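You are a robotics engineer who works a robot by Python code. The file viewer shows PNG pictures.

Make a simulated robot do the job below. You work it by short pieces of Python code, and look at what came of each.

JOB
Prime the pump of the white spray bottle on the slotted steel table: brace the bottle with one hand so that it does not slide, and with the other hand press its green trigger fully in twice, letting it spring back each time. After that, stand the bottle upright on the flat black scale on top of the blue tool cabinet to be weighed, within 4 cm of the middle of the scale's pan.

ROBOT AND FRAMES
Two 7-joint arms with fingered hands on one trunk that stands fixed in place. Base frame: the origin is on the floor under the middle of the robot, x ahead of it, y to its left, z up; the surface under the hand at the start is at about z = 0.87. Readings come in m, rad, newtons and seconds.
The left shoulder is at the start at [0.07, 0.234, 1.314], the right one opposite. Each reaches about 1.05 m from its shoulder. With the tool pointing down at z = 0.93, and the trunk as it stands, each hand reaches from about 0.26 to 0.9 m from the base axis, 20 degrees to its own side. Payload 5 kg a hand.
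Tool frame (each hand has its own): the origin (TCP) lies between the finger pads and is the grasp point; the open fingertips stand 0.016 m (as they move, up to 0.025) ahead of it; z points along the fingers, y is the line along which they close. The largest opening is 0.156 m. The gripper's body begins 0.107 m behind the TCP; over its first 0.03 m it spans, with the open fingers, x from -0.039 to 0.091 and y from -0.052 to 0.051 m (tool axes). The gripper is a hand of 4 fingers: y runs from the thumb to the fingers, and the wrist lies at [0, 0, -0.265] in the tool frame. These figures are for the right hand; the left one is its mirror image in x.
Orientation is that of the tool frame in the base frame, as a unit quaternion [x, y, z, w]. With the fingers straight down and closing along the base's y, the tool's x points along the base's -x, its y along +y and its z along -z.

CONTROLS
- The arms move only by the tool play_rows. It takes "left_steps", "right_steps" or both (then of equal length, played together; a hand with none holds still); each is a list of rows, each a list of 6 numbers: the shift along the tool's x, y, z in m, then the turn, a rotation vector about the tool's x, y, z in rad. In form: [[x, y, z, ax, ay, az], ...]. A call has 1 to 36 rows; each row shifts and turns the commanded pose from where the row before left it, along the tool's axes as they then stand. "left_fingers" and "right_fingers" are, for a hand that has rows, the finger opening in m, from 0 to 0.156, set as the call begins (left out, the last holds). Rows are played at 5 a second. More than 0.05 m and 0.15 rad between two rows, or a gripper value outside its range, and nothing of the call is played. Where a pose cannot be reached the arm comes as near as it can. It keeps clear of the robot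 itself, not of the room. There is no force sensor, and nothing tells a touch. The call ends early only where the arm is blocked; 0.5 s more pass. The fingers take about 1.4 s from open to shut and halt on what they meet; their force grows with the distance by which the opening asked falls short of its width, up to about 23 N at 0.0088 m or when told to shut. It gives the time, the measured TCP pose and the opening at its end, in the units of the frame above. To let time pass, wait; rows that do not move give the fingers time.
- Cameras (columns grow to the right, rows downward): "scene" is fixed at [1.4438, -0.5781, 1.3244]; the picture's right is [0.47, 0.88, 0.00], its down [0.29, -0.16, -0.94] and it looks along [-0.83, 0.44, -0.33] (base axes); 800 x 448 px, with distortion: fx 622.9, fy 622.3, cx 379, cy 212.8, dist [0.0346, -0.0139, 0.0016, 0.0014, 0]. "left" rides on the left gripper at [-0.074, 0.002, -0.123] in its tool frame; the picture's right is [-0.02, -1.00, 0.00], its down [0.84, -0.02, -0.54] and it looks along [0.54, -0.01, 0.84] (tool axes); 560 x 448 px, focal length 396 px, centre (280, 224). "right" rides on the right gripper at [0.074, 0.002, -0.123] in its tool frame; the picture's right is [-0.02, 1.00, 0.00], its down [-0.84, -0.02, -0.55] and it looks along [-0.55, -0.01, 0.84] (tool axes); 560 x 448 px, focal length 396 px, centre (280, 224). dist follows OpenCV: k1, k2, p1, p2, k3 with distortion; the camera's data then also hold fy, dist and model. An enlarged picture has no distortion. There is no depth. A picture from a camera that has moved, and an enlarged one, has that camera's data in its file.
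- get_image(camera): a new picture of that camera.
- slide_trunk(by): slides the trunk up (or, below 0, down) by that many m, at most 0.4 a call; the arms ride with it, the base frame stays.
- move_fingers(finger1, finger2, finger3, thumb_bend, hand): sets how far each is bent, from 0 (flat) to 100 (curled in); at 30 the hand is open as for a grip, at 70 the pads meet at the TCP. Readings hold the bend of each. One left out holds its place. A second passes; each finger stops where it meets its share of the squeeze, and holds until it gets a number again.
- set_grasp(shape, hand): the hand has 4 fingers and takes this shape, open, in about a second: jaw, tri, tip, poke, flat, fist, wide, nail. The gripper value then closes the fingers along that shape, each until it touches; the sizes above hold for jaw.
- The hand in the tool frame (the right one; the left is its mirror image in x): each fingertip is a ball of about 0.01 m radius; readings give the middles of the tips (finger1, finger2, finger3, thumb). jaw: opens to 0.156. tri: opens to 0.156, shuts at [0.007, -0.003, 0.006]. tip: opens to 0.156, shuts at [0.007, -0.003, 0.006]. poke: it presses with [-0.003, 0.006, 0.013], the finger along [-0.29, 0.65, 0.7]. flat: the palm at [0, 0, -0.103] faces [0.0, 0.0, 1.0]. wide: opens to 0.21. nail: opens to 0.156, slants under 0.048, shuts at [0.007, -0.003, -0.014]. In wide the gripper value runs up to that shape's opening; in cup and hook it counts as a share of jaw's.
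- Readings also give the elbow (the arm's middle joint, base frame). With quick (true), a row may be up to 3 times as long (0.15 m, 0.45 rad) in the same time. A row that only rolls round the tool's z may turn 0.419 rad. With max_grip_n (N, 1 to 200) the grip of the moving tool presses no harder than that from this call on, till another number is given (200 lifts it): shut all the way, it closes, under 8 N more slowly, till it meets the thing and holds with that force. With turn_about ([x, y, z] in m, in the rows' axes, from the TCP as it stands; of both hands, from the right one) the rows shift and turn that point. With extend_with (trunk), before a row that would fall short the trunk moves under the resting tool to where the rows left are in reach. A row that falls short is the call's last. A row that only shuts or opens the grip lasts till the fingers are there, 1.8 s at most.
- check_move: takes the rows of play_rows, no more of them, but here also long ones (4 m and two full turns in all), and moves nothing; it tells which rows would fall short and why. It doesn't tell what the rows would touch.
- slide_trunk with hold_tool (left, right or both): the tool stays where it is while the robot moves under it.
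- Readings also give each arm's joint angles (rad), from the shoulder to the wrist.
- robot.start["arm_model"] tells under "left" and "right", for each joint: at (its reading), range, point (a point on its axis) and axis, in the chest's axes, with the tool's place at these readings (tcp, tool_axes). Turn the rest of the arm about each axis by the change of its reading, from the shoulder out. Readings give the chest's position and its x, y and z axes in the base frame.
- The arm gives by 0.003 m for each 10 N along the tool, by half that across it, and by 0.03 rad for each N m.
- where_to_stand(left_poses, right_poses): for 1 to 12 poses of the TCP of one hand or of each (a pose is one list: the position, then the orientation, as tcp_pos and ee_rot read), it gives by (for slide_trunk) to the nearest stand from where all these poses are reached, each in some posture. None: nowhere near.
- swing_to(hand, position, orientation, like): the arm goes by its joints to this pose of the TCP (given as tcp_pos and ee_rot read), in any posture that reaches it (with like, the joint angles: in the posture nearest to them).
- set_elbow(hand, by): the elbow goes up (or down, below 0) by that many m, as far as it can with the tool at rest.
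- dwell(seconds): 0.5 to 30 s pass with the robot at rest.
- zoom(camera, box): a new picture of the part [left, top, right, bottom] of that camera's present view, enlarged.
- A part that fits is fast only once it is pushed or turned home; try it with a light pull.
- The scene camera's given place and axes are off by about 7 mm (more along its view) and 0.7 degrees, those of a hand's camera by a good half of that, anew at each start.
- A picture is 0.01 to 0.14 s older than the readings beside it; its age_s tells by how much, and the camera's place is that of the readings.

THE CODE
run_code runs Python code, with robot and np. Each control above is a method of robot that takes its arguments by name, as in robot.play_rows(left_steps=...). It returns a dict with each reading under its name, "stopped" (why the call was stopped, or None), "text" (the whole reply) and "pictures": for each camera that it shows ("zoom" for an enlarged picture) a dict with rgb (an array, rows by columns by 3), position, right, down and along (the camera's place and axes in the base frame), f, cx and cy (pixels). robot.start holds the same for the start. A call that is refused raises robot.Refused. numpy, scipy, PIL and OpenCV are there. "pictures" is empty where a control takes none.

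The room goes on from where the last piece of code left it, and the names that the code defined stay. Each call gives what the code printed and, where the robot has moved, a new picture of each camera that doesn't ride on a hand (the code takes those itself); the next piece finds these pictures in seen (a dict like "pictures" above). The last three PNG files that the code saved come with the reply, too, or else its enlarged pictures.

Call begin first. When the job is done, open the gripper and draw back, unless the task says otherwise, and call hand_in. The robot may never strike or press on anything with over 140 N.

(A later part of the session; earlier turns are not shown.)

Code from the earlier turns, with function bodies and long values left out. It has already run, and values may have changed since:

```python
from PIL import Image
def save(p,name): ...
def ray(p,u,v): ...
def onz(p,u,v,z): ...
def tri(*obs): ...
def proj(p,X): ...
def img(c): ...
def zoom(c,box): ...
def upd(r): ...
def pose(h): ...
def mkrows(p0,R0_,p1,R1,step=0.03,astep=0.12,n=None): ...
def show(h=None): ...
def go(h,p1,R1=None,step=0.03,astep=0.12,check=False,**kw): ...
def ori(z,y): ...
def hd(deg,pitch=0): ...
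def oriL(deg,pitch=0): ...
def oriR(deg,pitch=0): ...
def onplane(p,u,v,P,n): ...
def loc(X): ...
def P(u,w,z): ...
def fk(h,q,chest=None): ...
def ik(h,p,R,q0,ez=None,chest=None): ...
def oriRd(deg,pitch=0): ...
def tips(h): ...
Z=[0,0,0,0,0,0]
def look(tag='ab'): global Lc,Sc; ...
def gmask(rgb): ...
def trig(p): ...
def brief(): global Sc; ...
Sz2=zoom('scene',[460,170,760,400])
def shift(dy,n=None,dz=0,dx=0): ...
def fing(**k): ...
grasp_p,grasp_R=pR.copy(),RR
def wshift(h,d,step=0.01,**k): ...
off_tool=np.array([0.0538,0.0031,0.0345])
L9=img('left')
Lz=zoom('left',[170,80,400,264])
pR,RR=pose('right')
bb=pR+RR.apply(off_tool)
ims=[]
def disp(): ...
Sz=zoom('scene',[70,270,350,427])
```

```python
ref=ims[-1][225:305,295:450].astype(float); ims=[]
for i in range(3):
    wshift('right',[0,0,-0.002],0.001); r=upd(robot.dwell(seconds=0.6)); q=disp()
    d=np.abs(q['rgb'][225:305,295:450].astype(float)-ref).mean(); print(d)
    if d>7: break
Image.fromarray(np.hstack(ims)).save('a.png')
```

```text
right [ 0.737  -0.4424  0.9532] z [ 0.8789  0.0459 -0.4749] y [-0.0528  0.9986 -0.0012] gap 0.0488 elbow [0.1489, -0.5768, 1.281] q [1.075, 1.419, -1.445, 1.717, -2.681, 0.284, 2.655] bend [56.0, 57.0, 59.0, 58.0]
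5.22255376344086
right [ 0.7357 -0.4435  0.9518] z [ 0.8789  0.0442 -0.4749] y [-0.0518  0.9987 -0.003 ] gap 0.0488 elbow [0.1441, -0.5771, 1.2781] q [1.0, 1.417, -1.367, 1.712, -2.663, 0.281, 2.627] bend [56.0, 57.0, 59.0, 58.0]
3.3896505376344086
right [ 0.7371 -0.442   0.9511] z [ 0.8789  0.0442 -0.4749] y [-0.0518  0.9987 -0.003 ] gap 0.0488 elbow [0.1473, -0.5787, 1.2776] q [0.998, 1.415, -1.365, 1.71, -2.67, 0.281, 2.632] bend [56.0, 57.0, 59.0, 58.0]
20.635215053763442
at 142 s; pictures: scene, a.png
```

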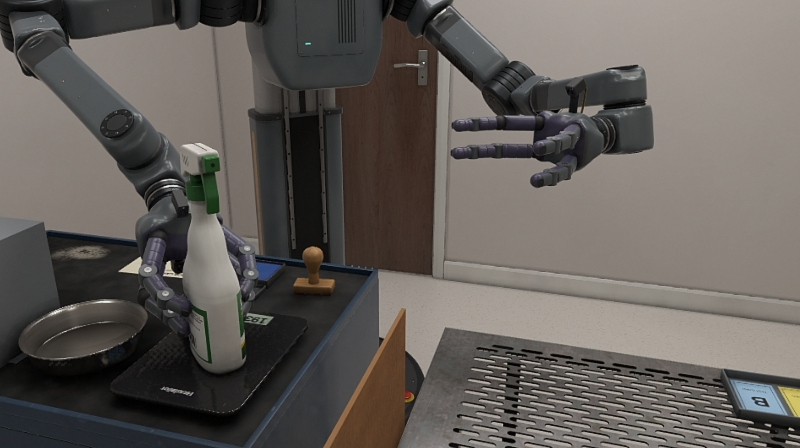

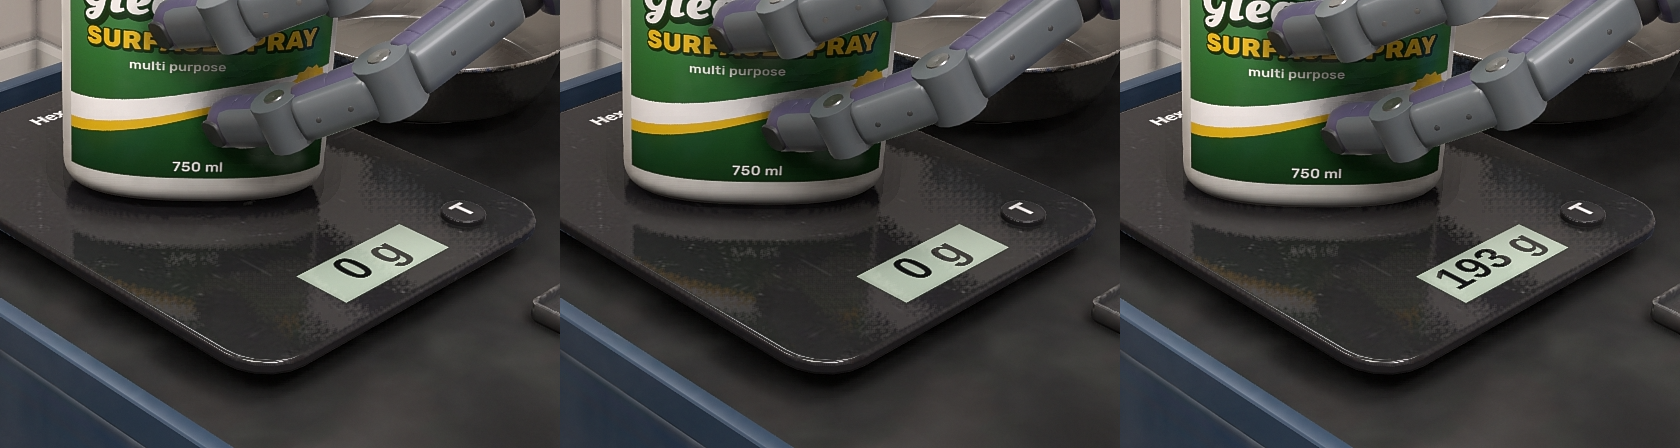

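```python
ims=[]
wshift('right',[0,0,-0.001],0.001); r=upd(robot.dwell(seconds=0.5)); disp()
r=upd(robot.play_rows(right_steps=[Z]*4,right_fingers=0.062)); show('right'); disp()
r=upd(robot.play_rows(right_steps=[Z]*4,right_fingers=0.11)); show('right'); disp()
Image.fromarray(np.hstack(ims)).save('a.png')
save(img('right'),'b.png')
```

```text
right [ 0.7368 -0.4417  0.9509] z [ 0.8797  0.0452 -0.4734] y [-0.0535  0.9986 -0.004 ] gap 0.0488 elbow [0.1473, -0.5787, 1.2776] q [0.997, 1.414, -1.363, 1.71, -2.672, 0.281, 2.634] bend [56.0, 57.0, 59.0, 58.0]
right [ 0.738  -0.4432  0.948 ] z [ 0.8798  0.0432 -0.4734] y [-0.0501  0.9987 -0.002 ] gap 0.062 elbow [0.1469, -0.5745, 1.274] q [0.991, 1.408, -1.361, 1.702, -2.681, 0.278, 2.641] bend [54.0, 54.0, 55.0, 54.0]
right [ 0.7378 -0.4431  0.9481] z [ 0.8798  0.0432 -0.4734] y [-0.0501  0.9987 -0.002 ] gap 0.1087 elbow [0.1469, -0.5745, 1.274] q [0.991, 1.408, -1.361, 1.703, -2.681, 0.278, 2.641] bend [42.0, 42.0, 42.0, 42.0]
at 147 s; pictures: scene, a.png, b.png
```

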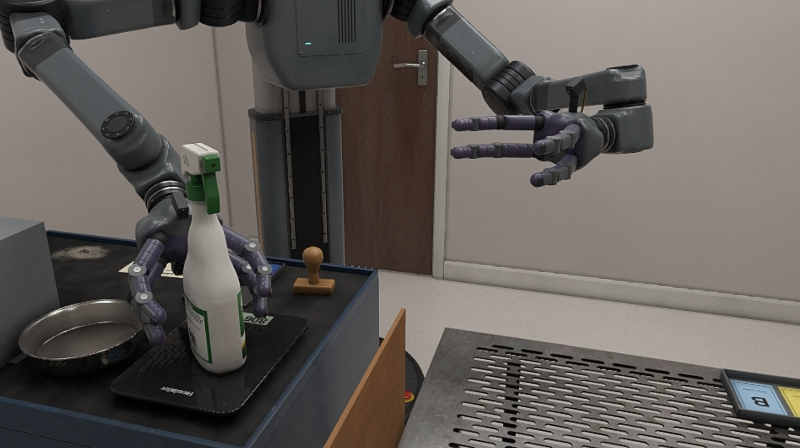

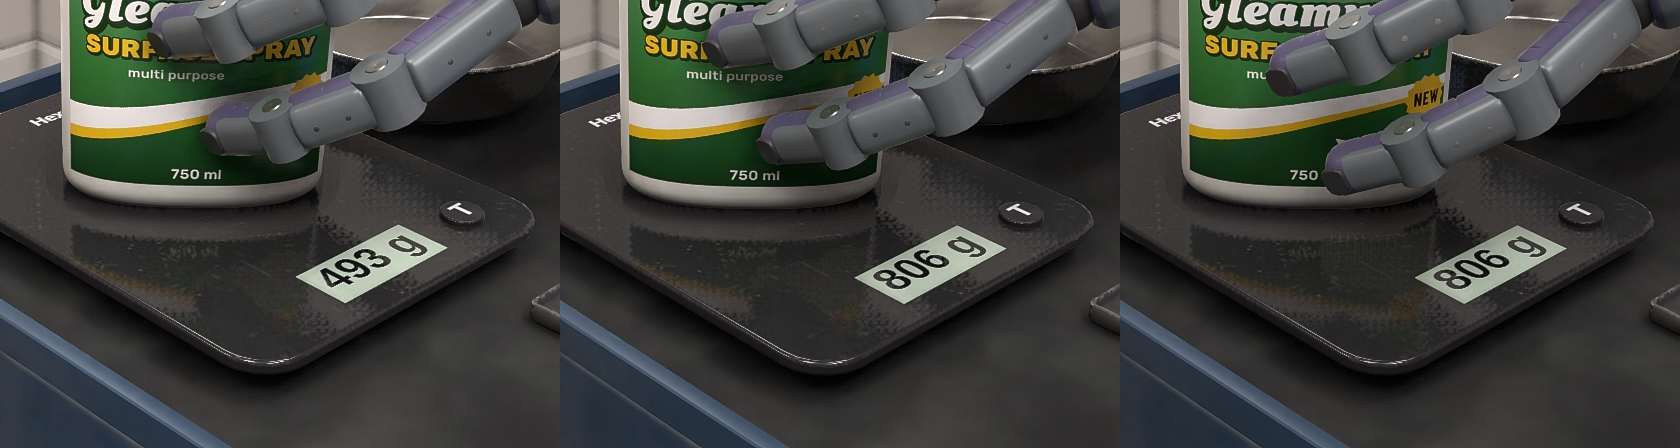

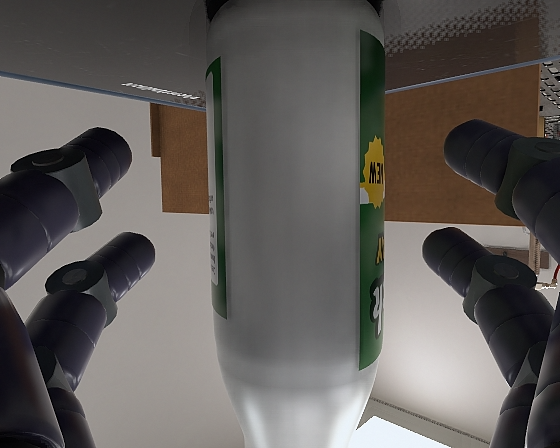

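```python
rows=[[0,0,-0.015,0,0,0]]*10
t=robot.check_move(right_steps=rows)['text']; print(t)
if 'every row is in reach' in t:
    r=upd(robot.play_rows(right_steps=rows)); print(r['stopped']); show('right')
    wshift('right',[0,0,0.12],0.02)
    r=upd(robot.play_rows(right_steps=[Z]*3,right_fingers=0.156))
    r=upd(robot.dwell(seconds=2))
Lf=img('left'); save(Lf,'a.png')
Lz=zoom('left',[170,80,400,264]); save(Lz,'b.png')
Sz=zoom('scene',[70,270,350,427]); save(Sz,'c.png')
```

```text
every row is in reach
right fingertips at the last pose, as now bent (base frame): [[0.597, -0.386, 0.997], [0.617, -0.384, 1.035], [0.624, -0.513, 1.036], [0.604, -0.514, 0.997]]
None
right [ 0.6066 -0.4495  1.0184] z [ 0.8789  0.0459 -0.4749] y [-0.0528  0.9986 -0.0012] gap 0.1087 elbow [0.015, -0.5807, 1.3442] q [1.127, 1.84, -1.48, 2.131, -2.627, 0.278, 2.648] bend [42.0, 42.0, 42.0, 42.0]
right [ 0.603  -0.4473  1.1378] z [ 0.879   0.0432 -0.4749] y [-0.0501  0.9987 -0.0019] gap 0.1087 elbow [-0.018, -0.5643, 1.3975] q [0.922, 2.004, -1.108, 2.159, -1.937, 0.274, 2.129] bend [42.0, 42.0, 42.0, 42.0]
at 155 s; pictures: scene, a.png, b.png, c.png
```

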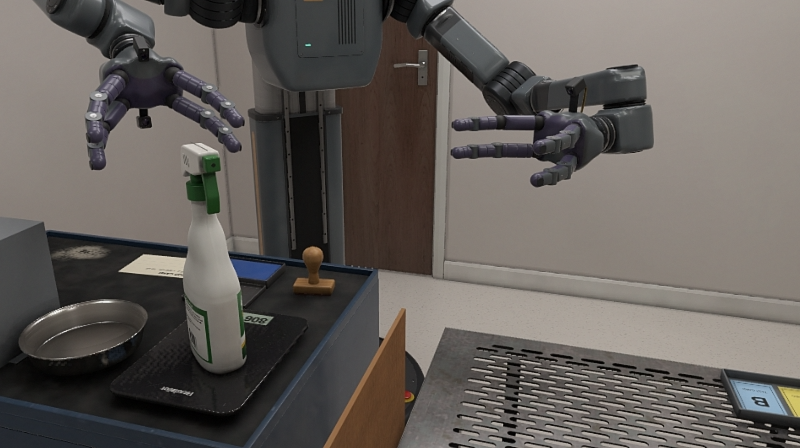

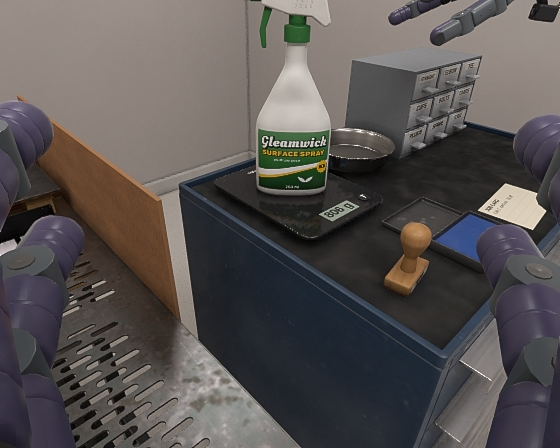

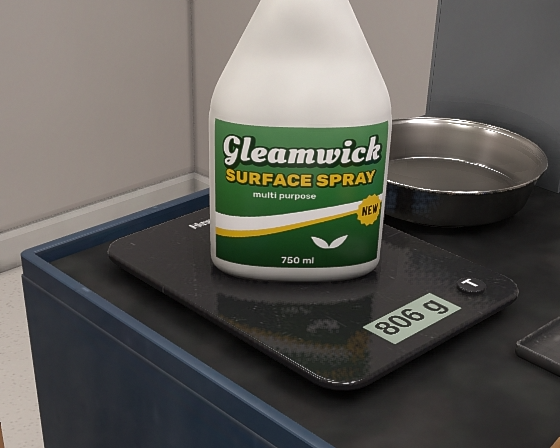

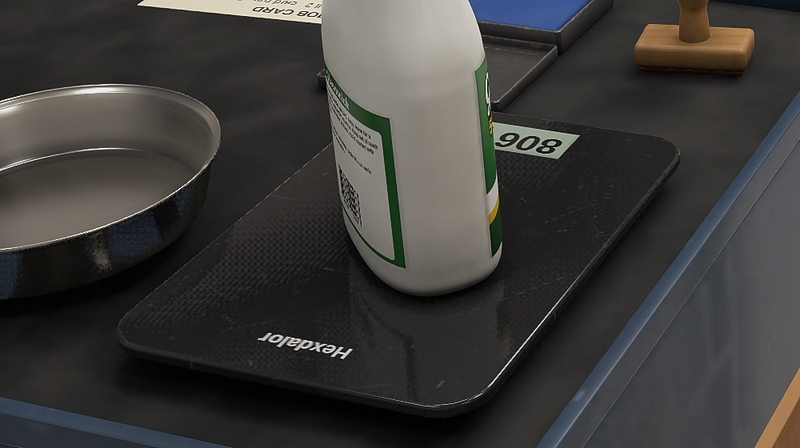

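```python
X,e=tri((Lf,297,33),(seen['scene'],201,190)); print('collar',X,e)
mid=np.mean([onz(Sz2,*uv,0.893) for uv in [(385,72),(702,117),(470,402),(95,330)]],0); print('pan middle',mid,'offset',np.linalg.norm((X-mid)[:2]))
```

```text
collar [ 0.7409 -0.4365  1.1081] [0.0011, 0.0011]
pan middle [0.8007 0.2004 0.893 ] offset 0.639738617767667
at 155 s; pictures: none, as the robot has not moved
```

```python
Sq=zoom('scene',[80,280,340,430]); save(Sq,'a.png')
mid=np.mean([onz(Sq,*uv,0.893) for uv in [(385,72),(702,117),(470,402),(95,330)]],0); print('pan middle',mid,'offset',np.linalg.norm((X-mid)[:2]))
```

```text
pan middle [ 0.7372 -0.4336  0.893 ] offset 0.004782877187912147
at 155 s; pictures: a.png
```

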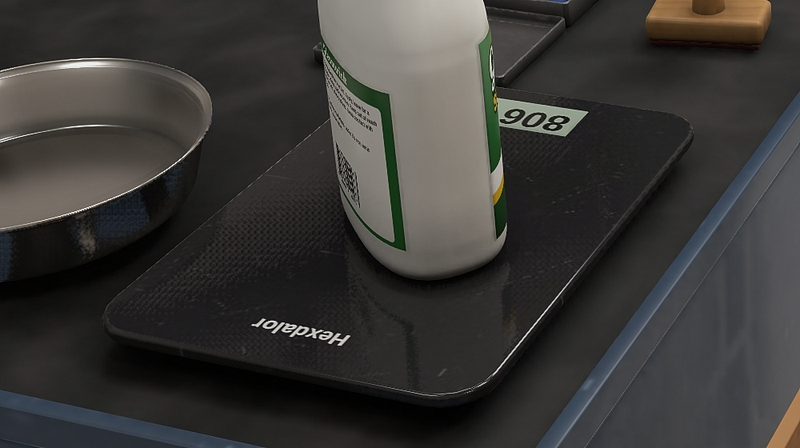

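Request:
hand_in()

```text
Handed in.
```

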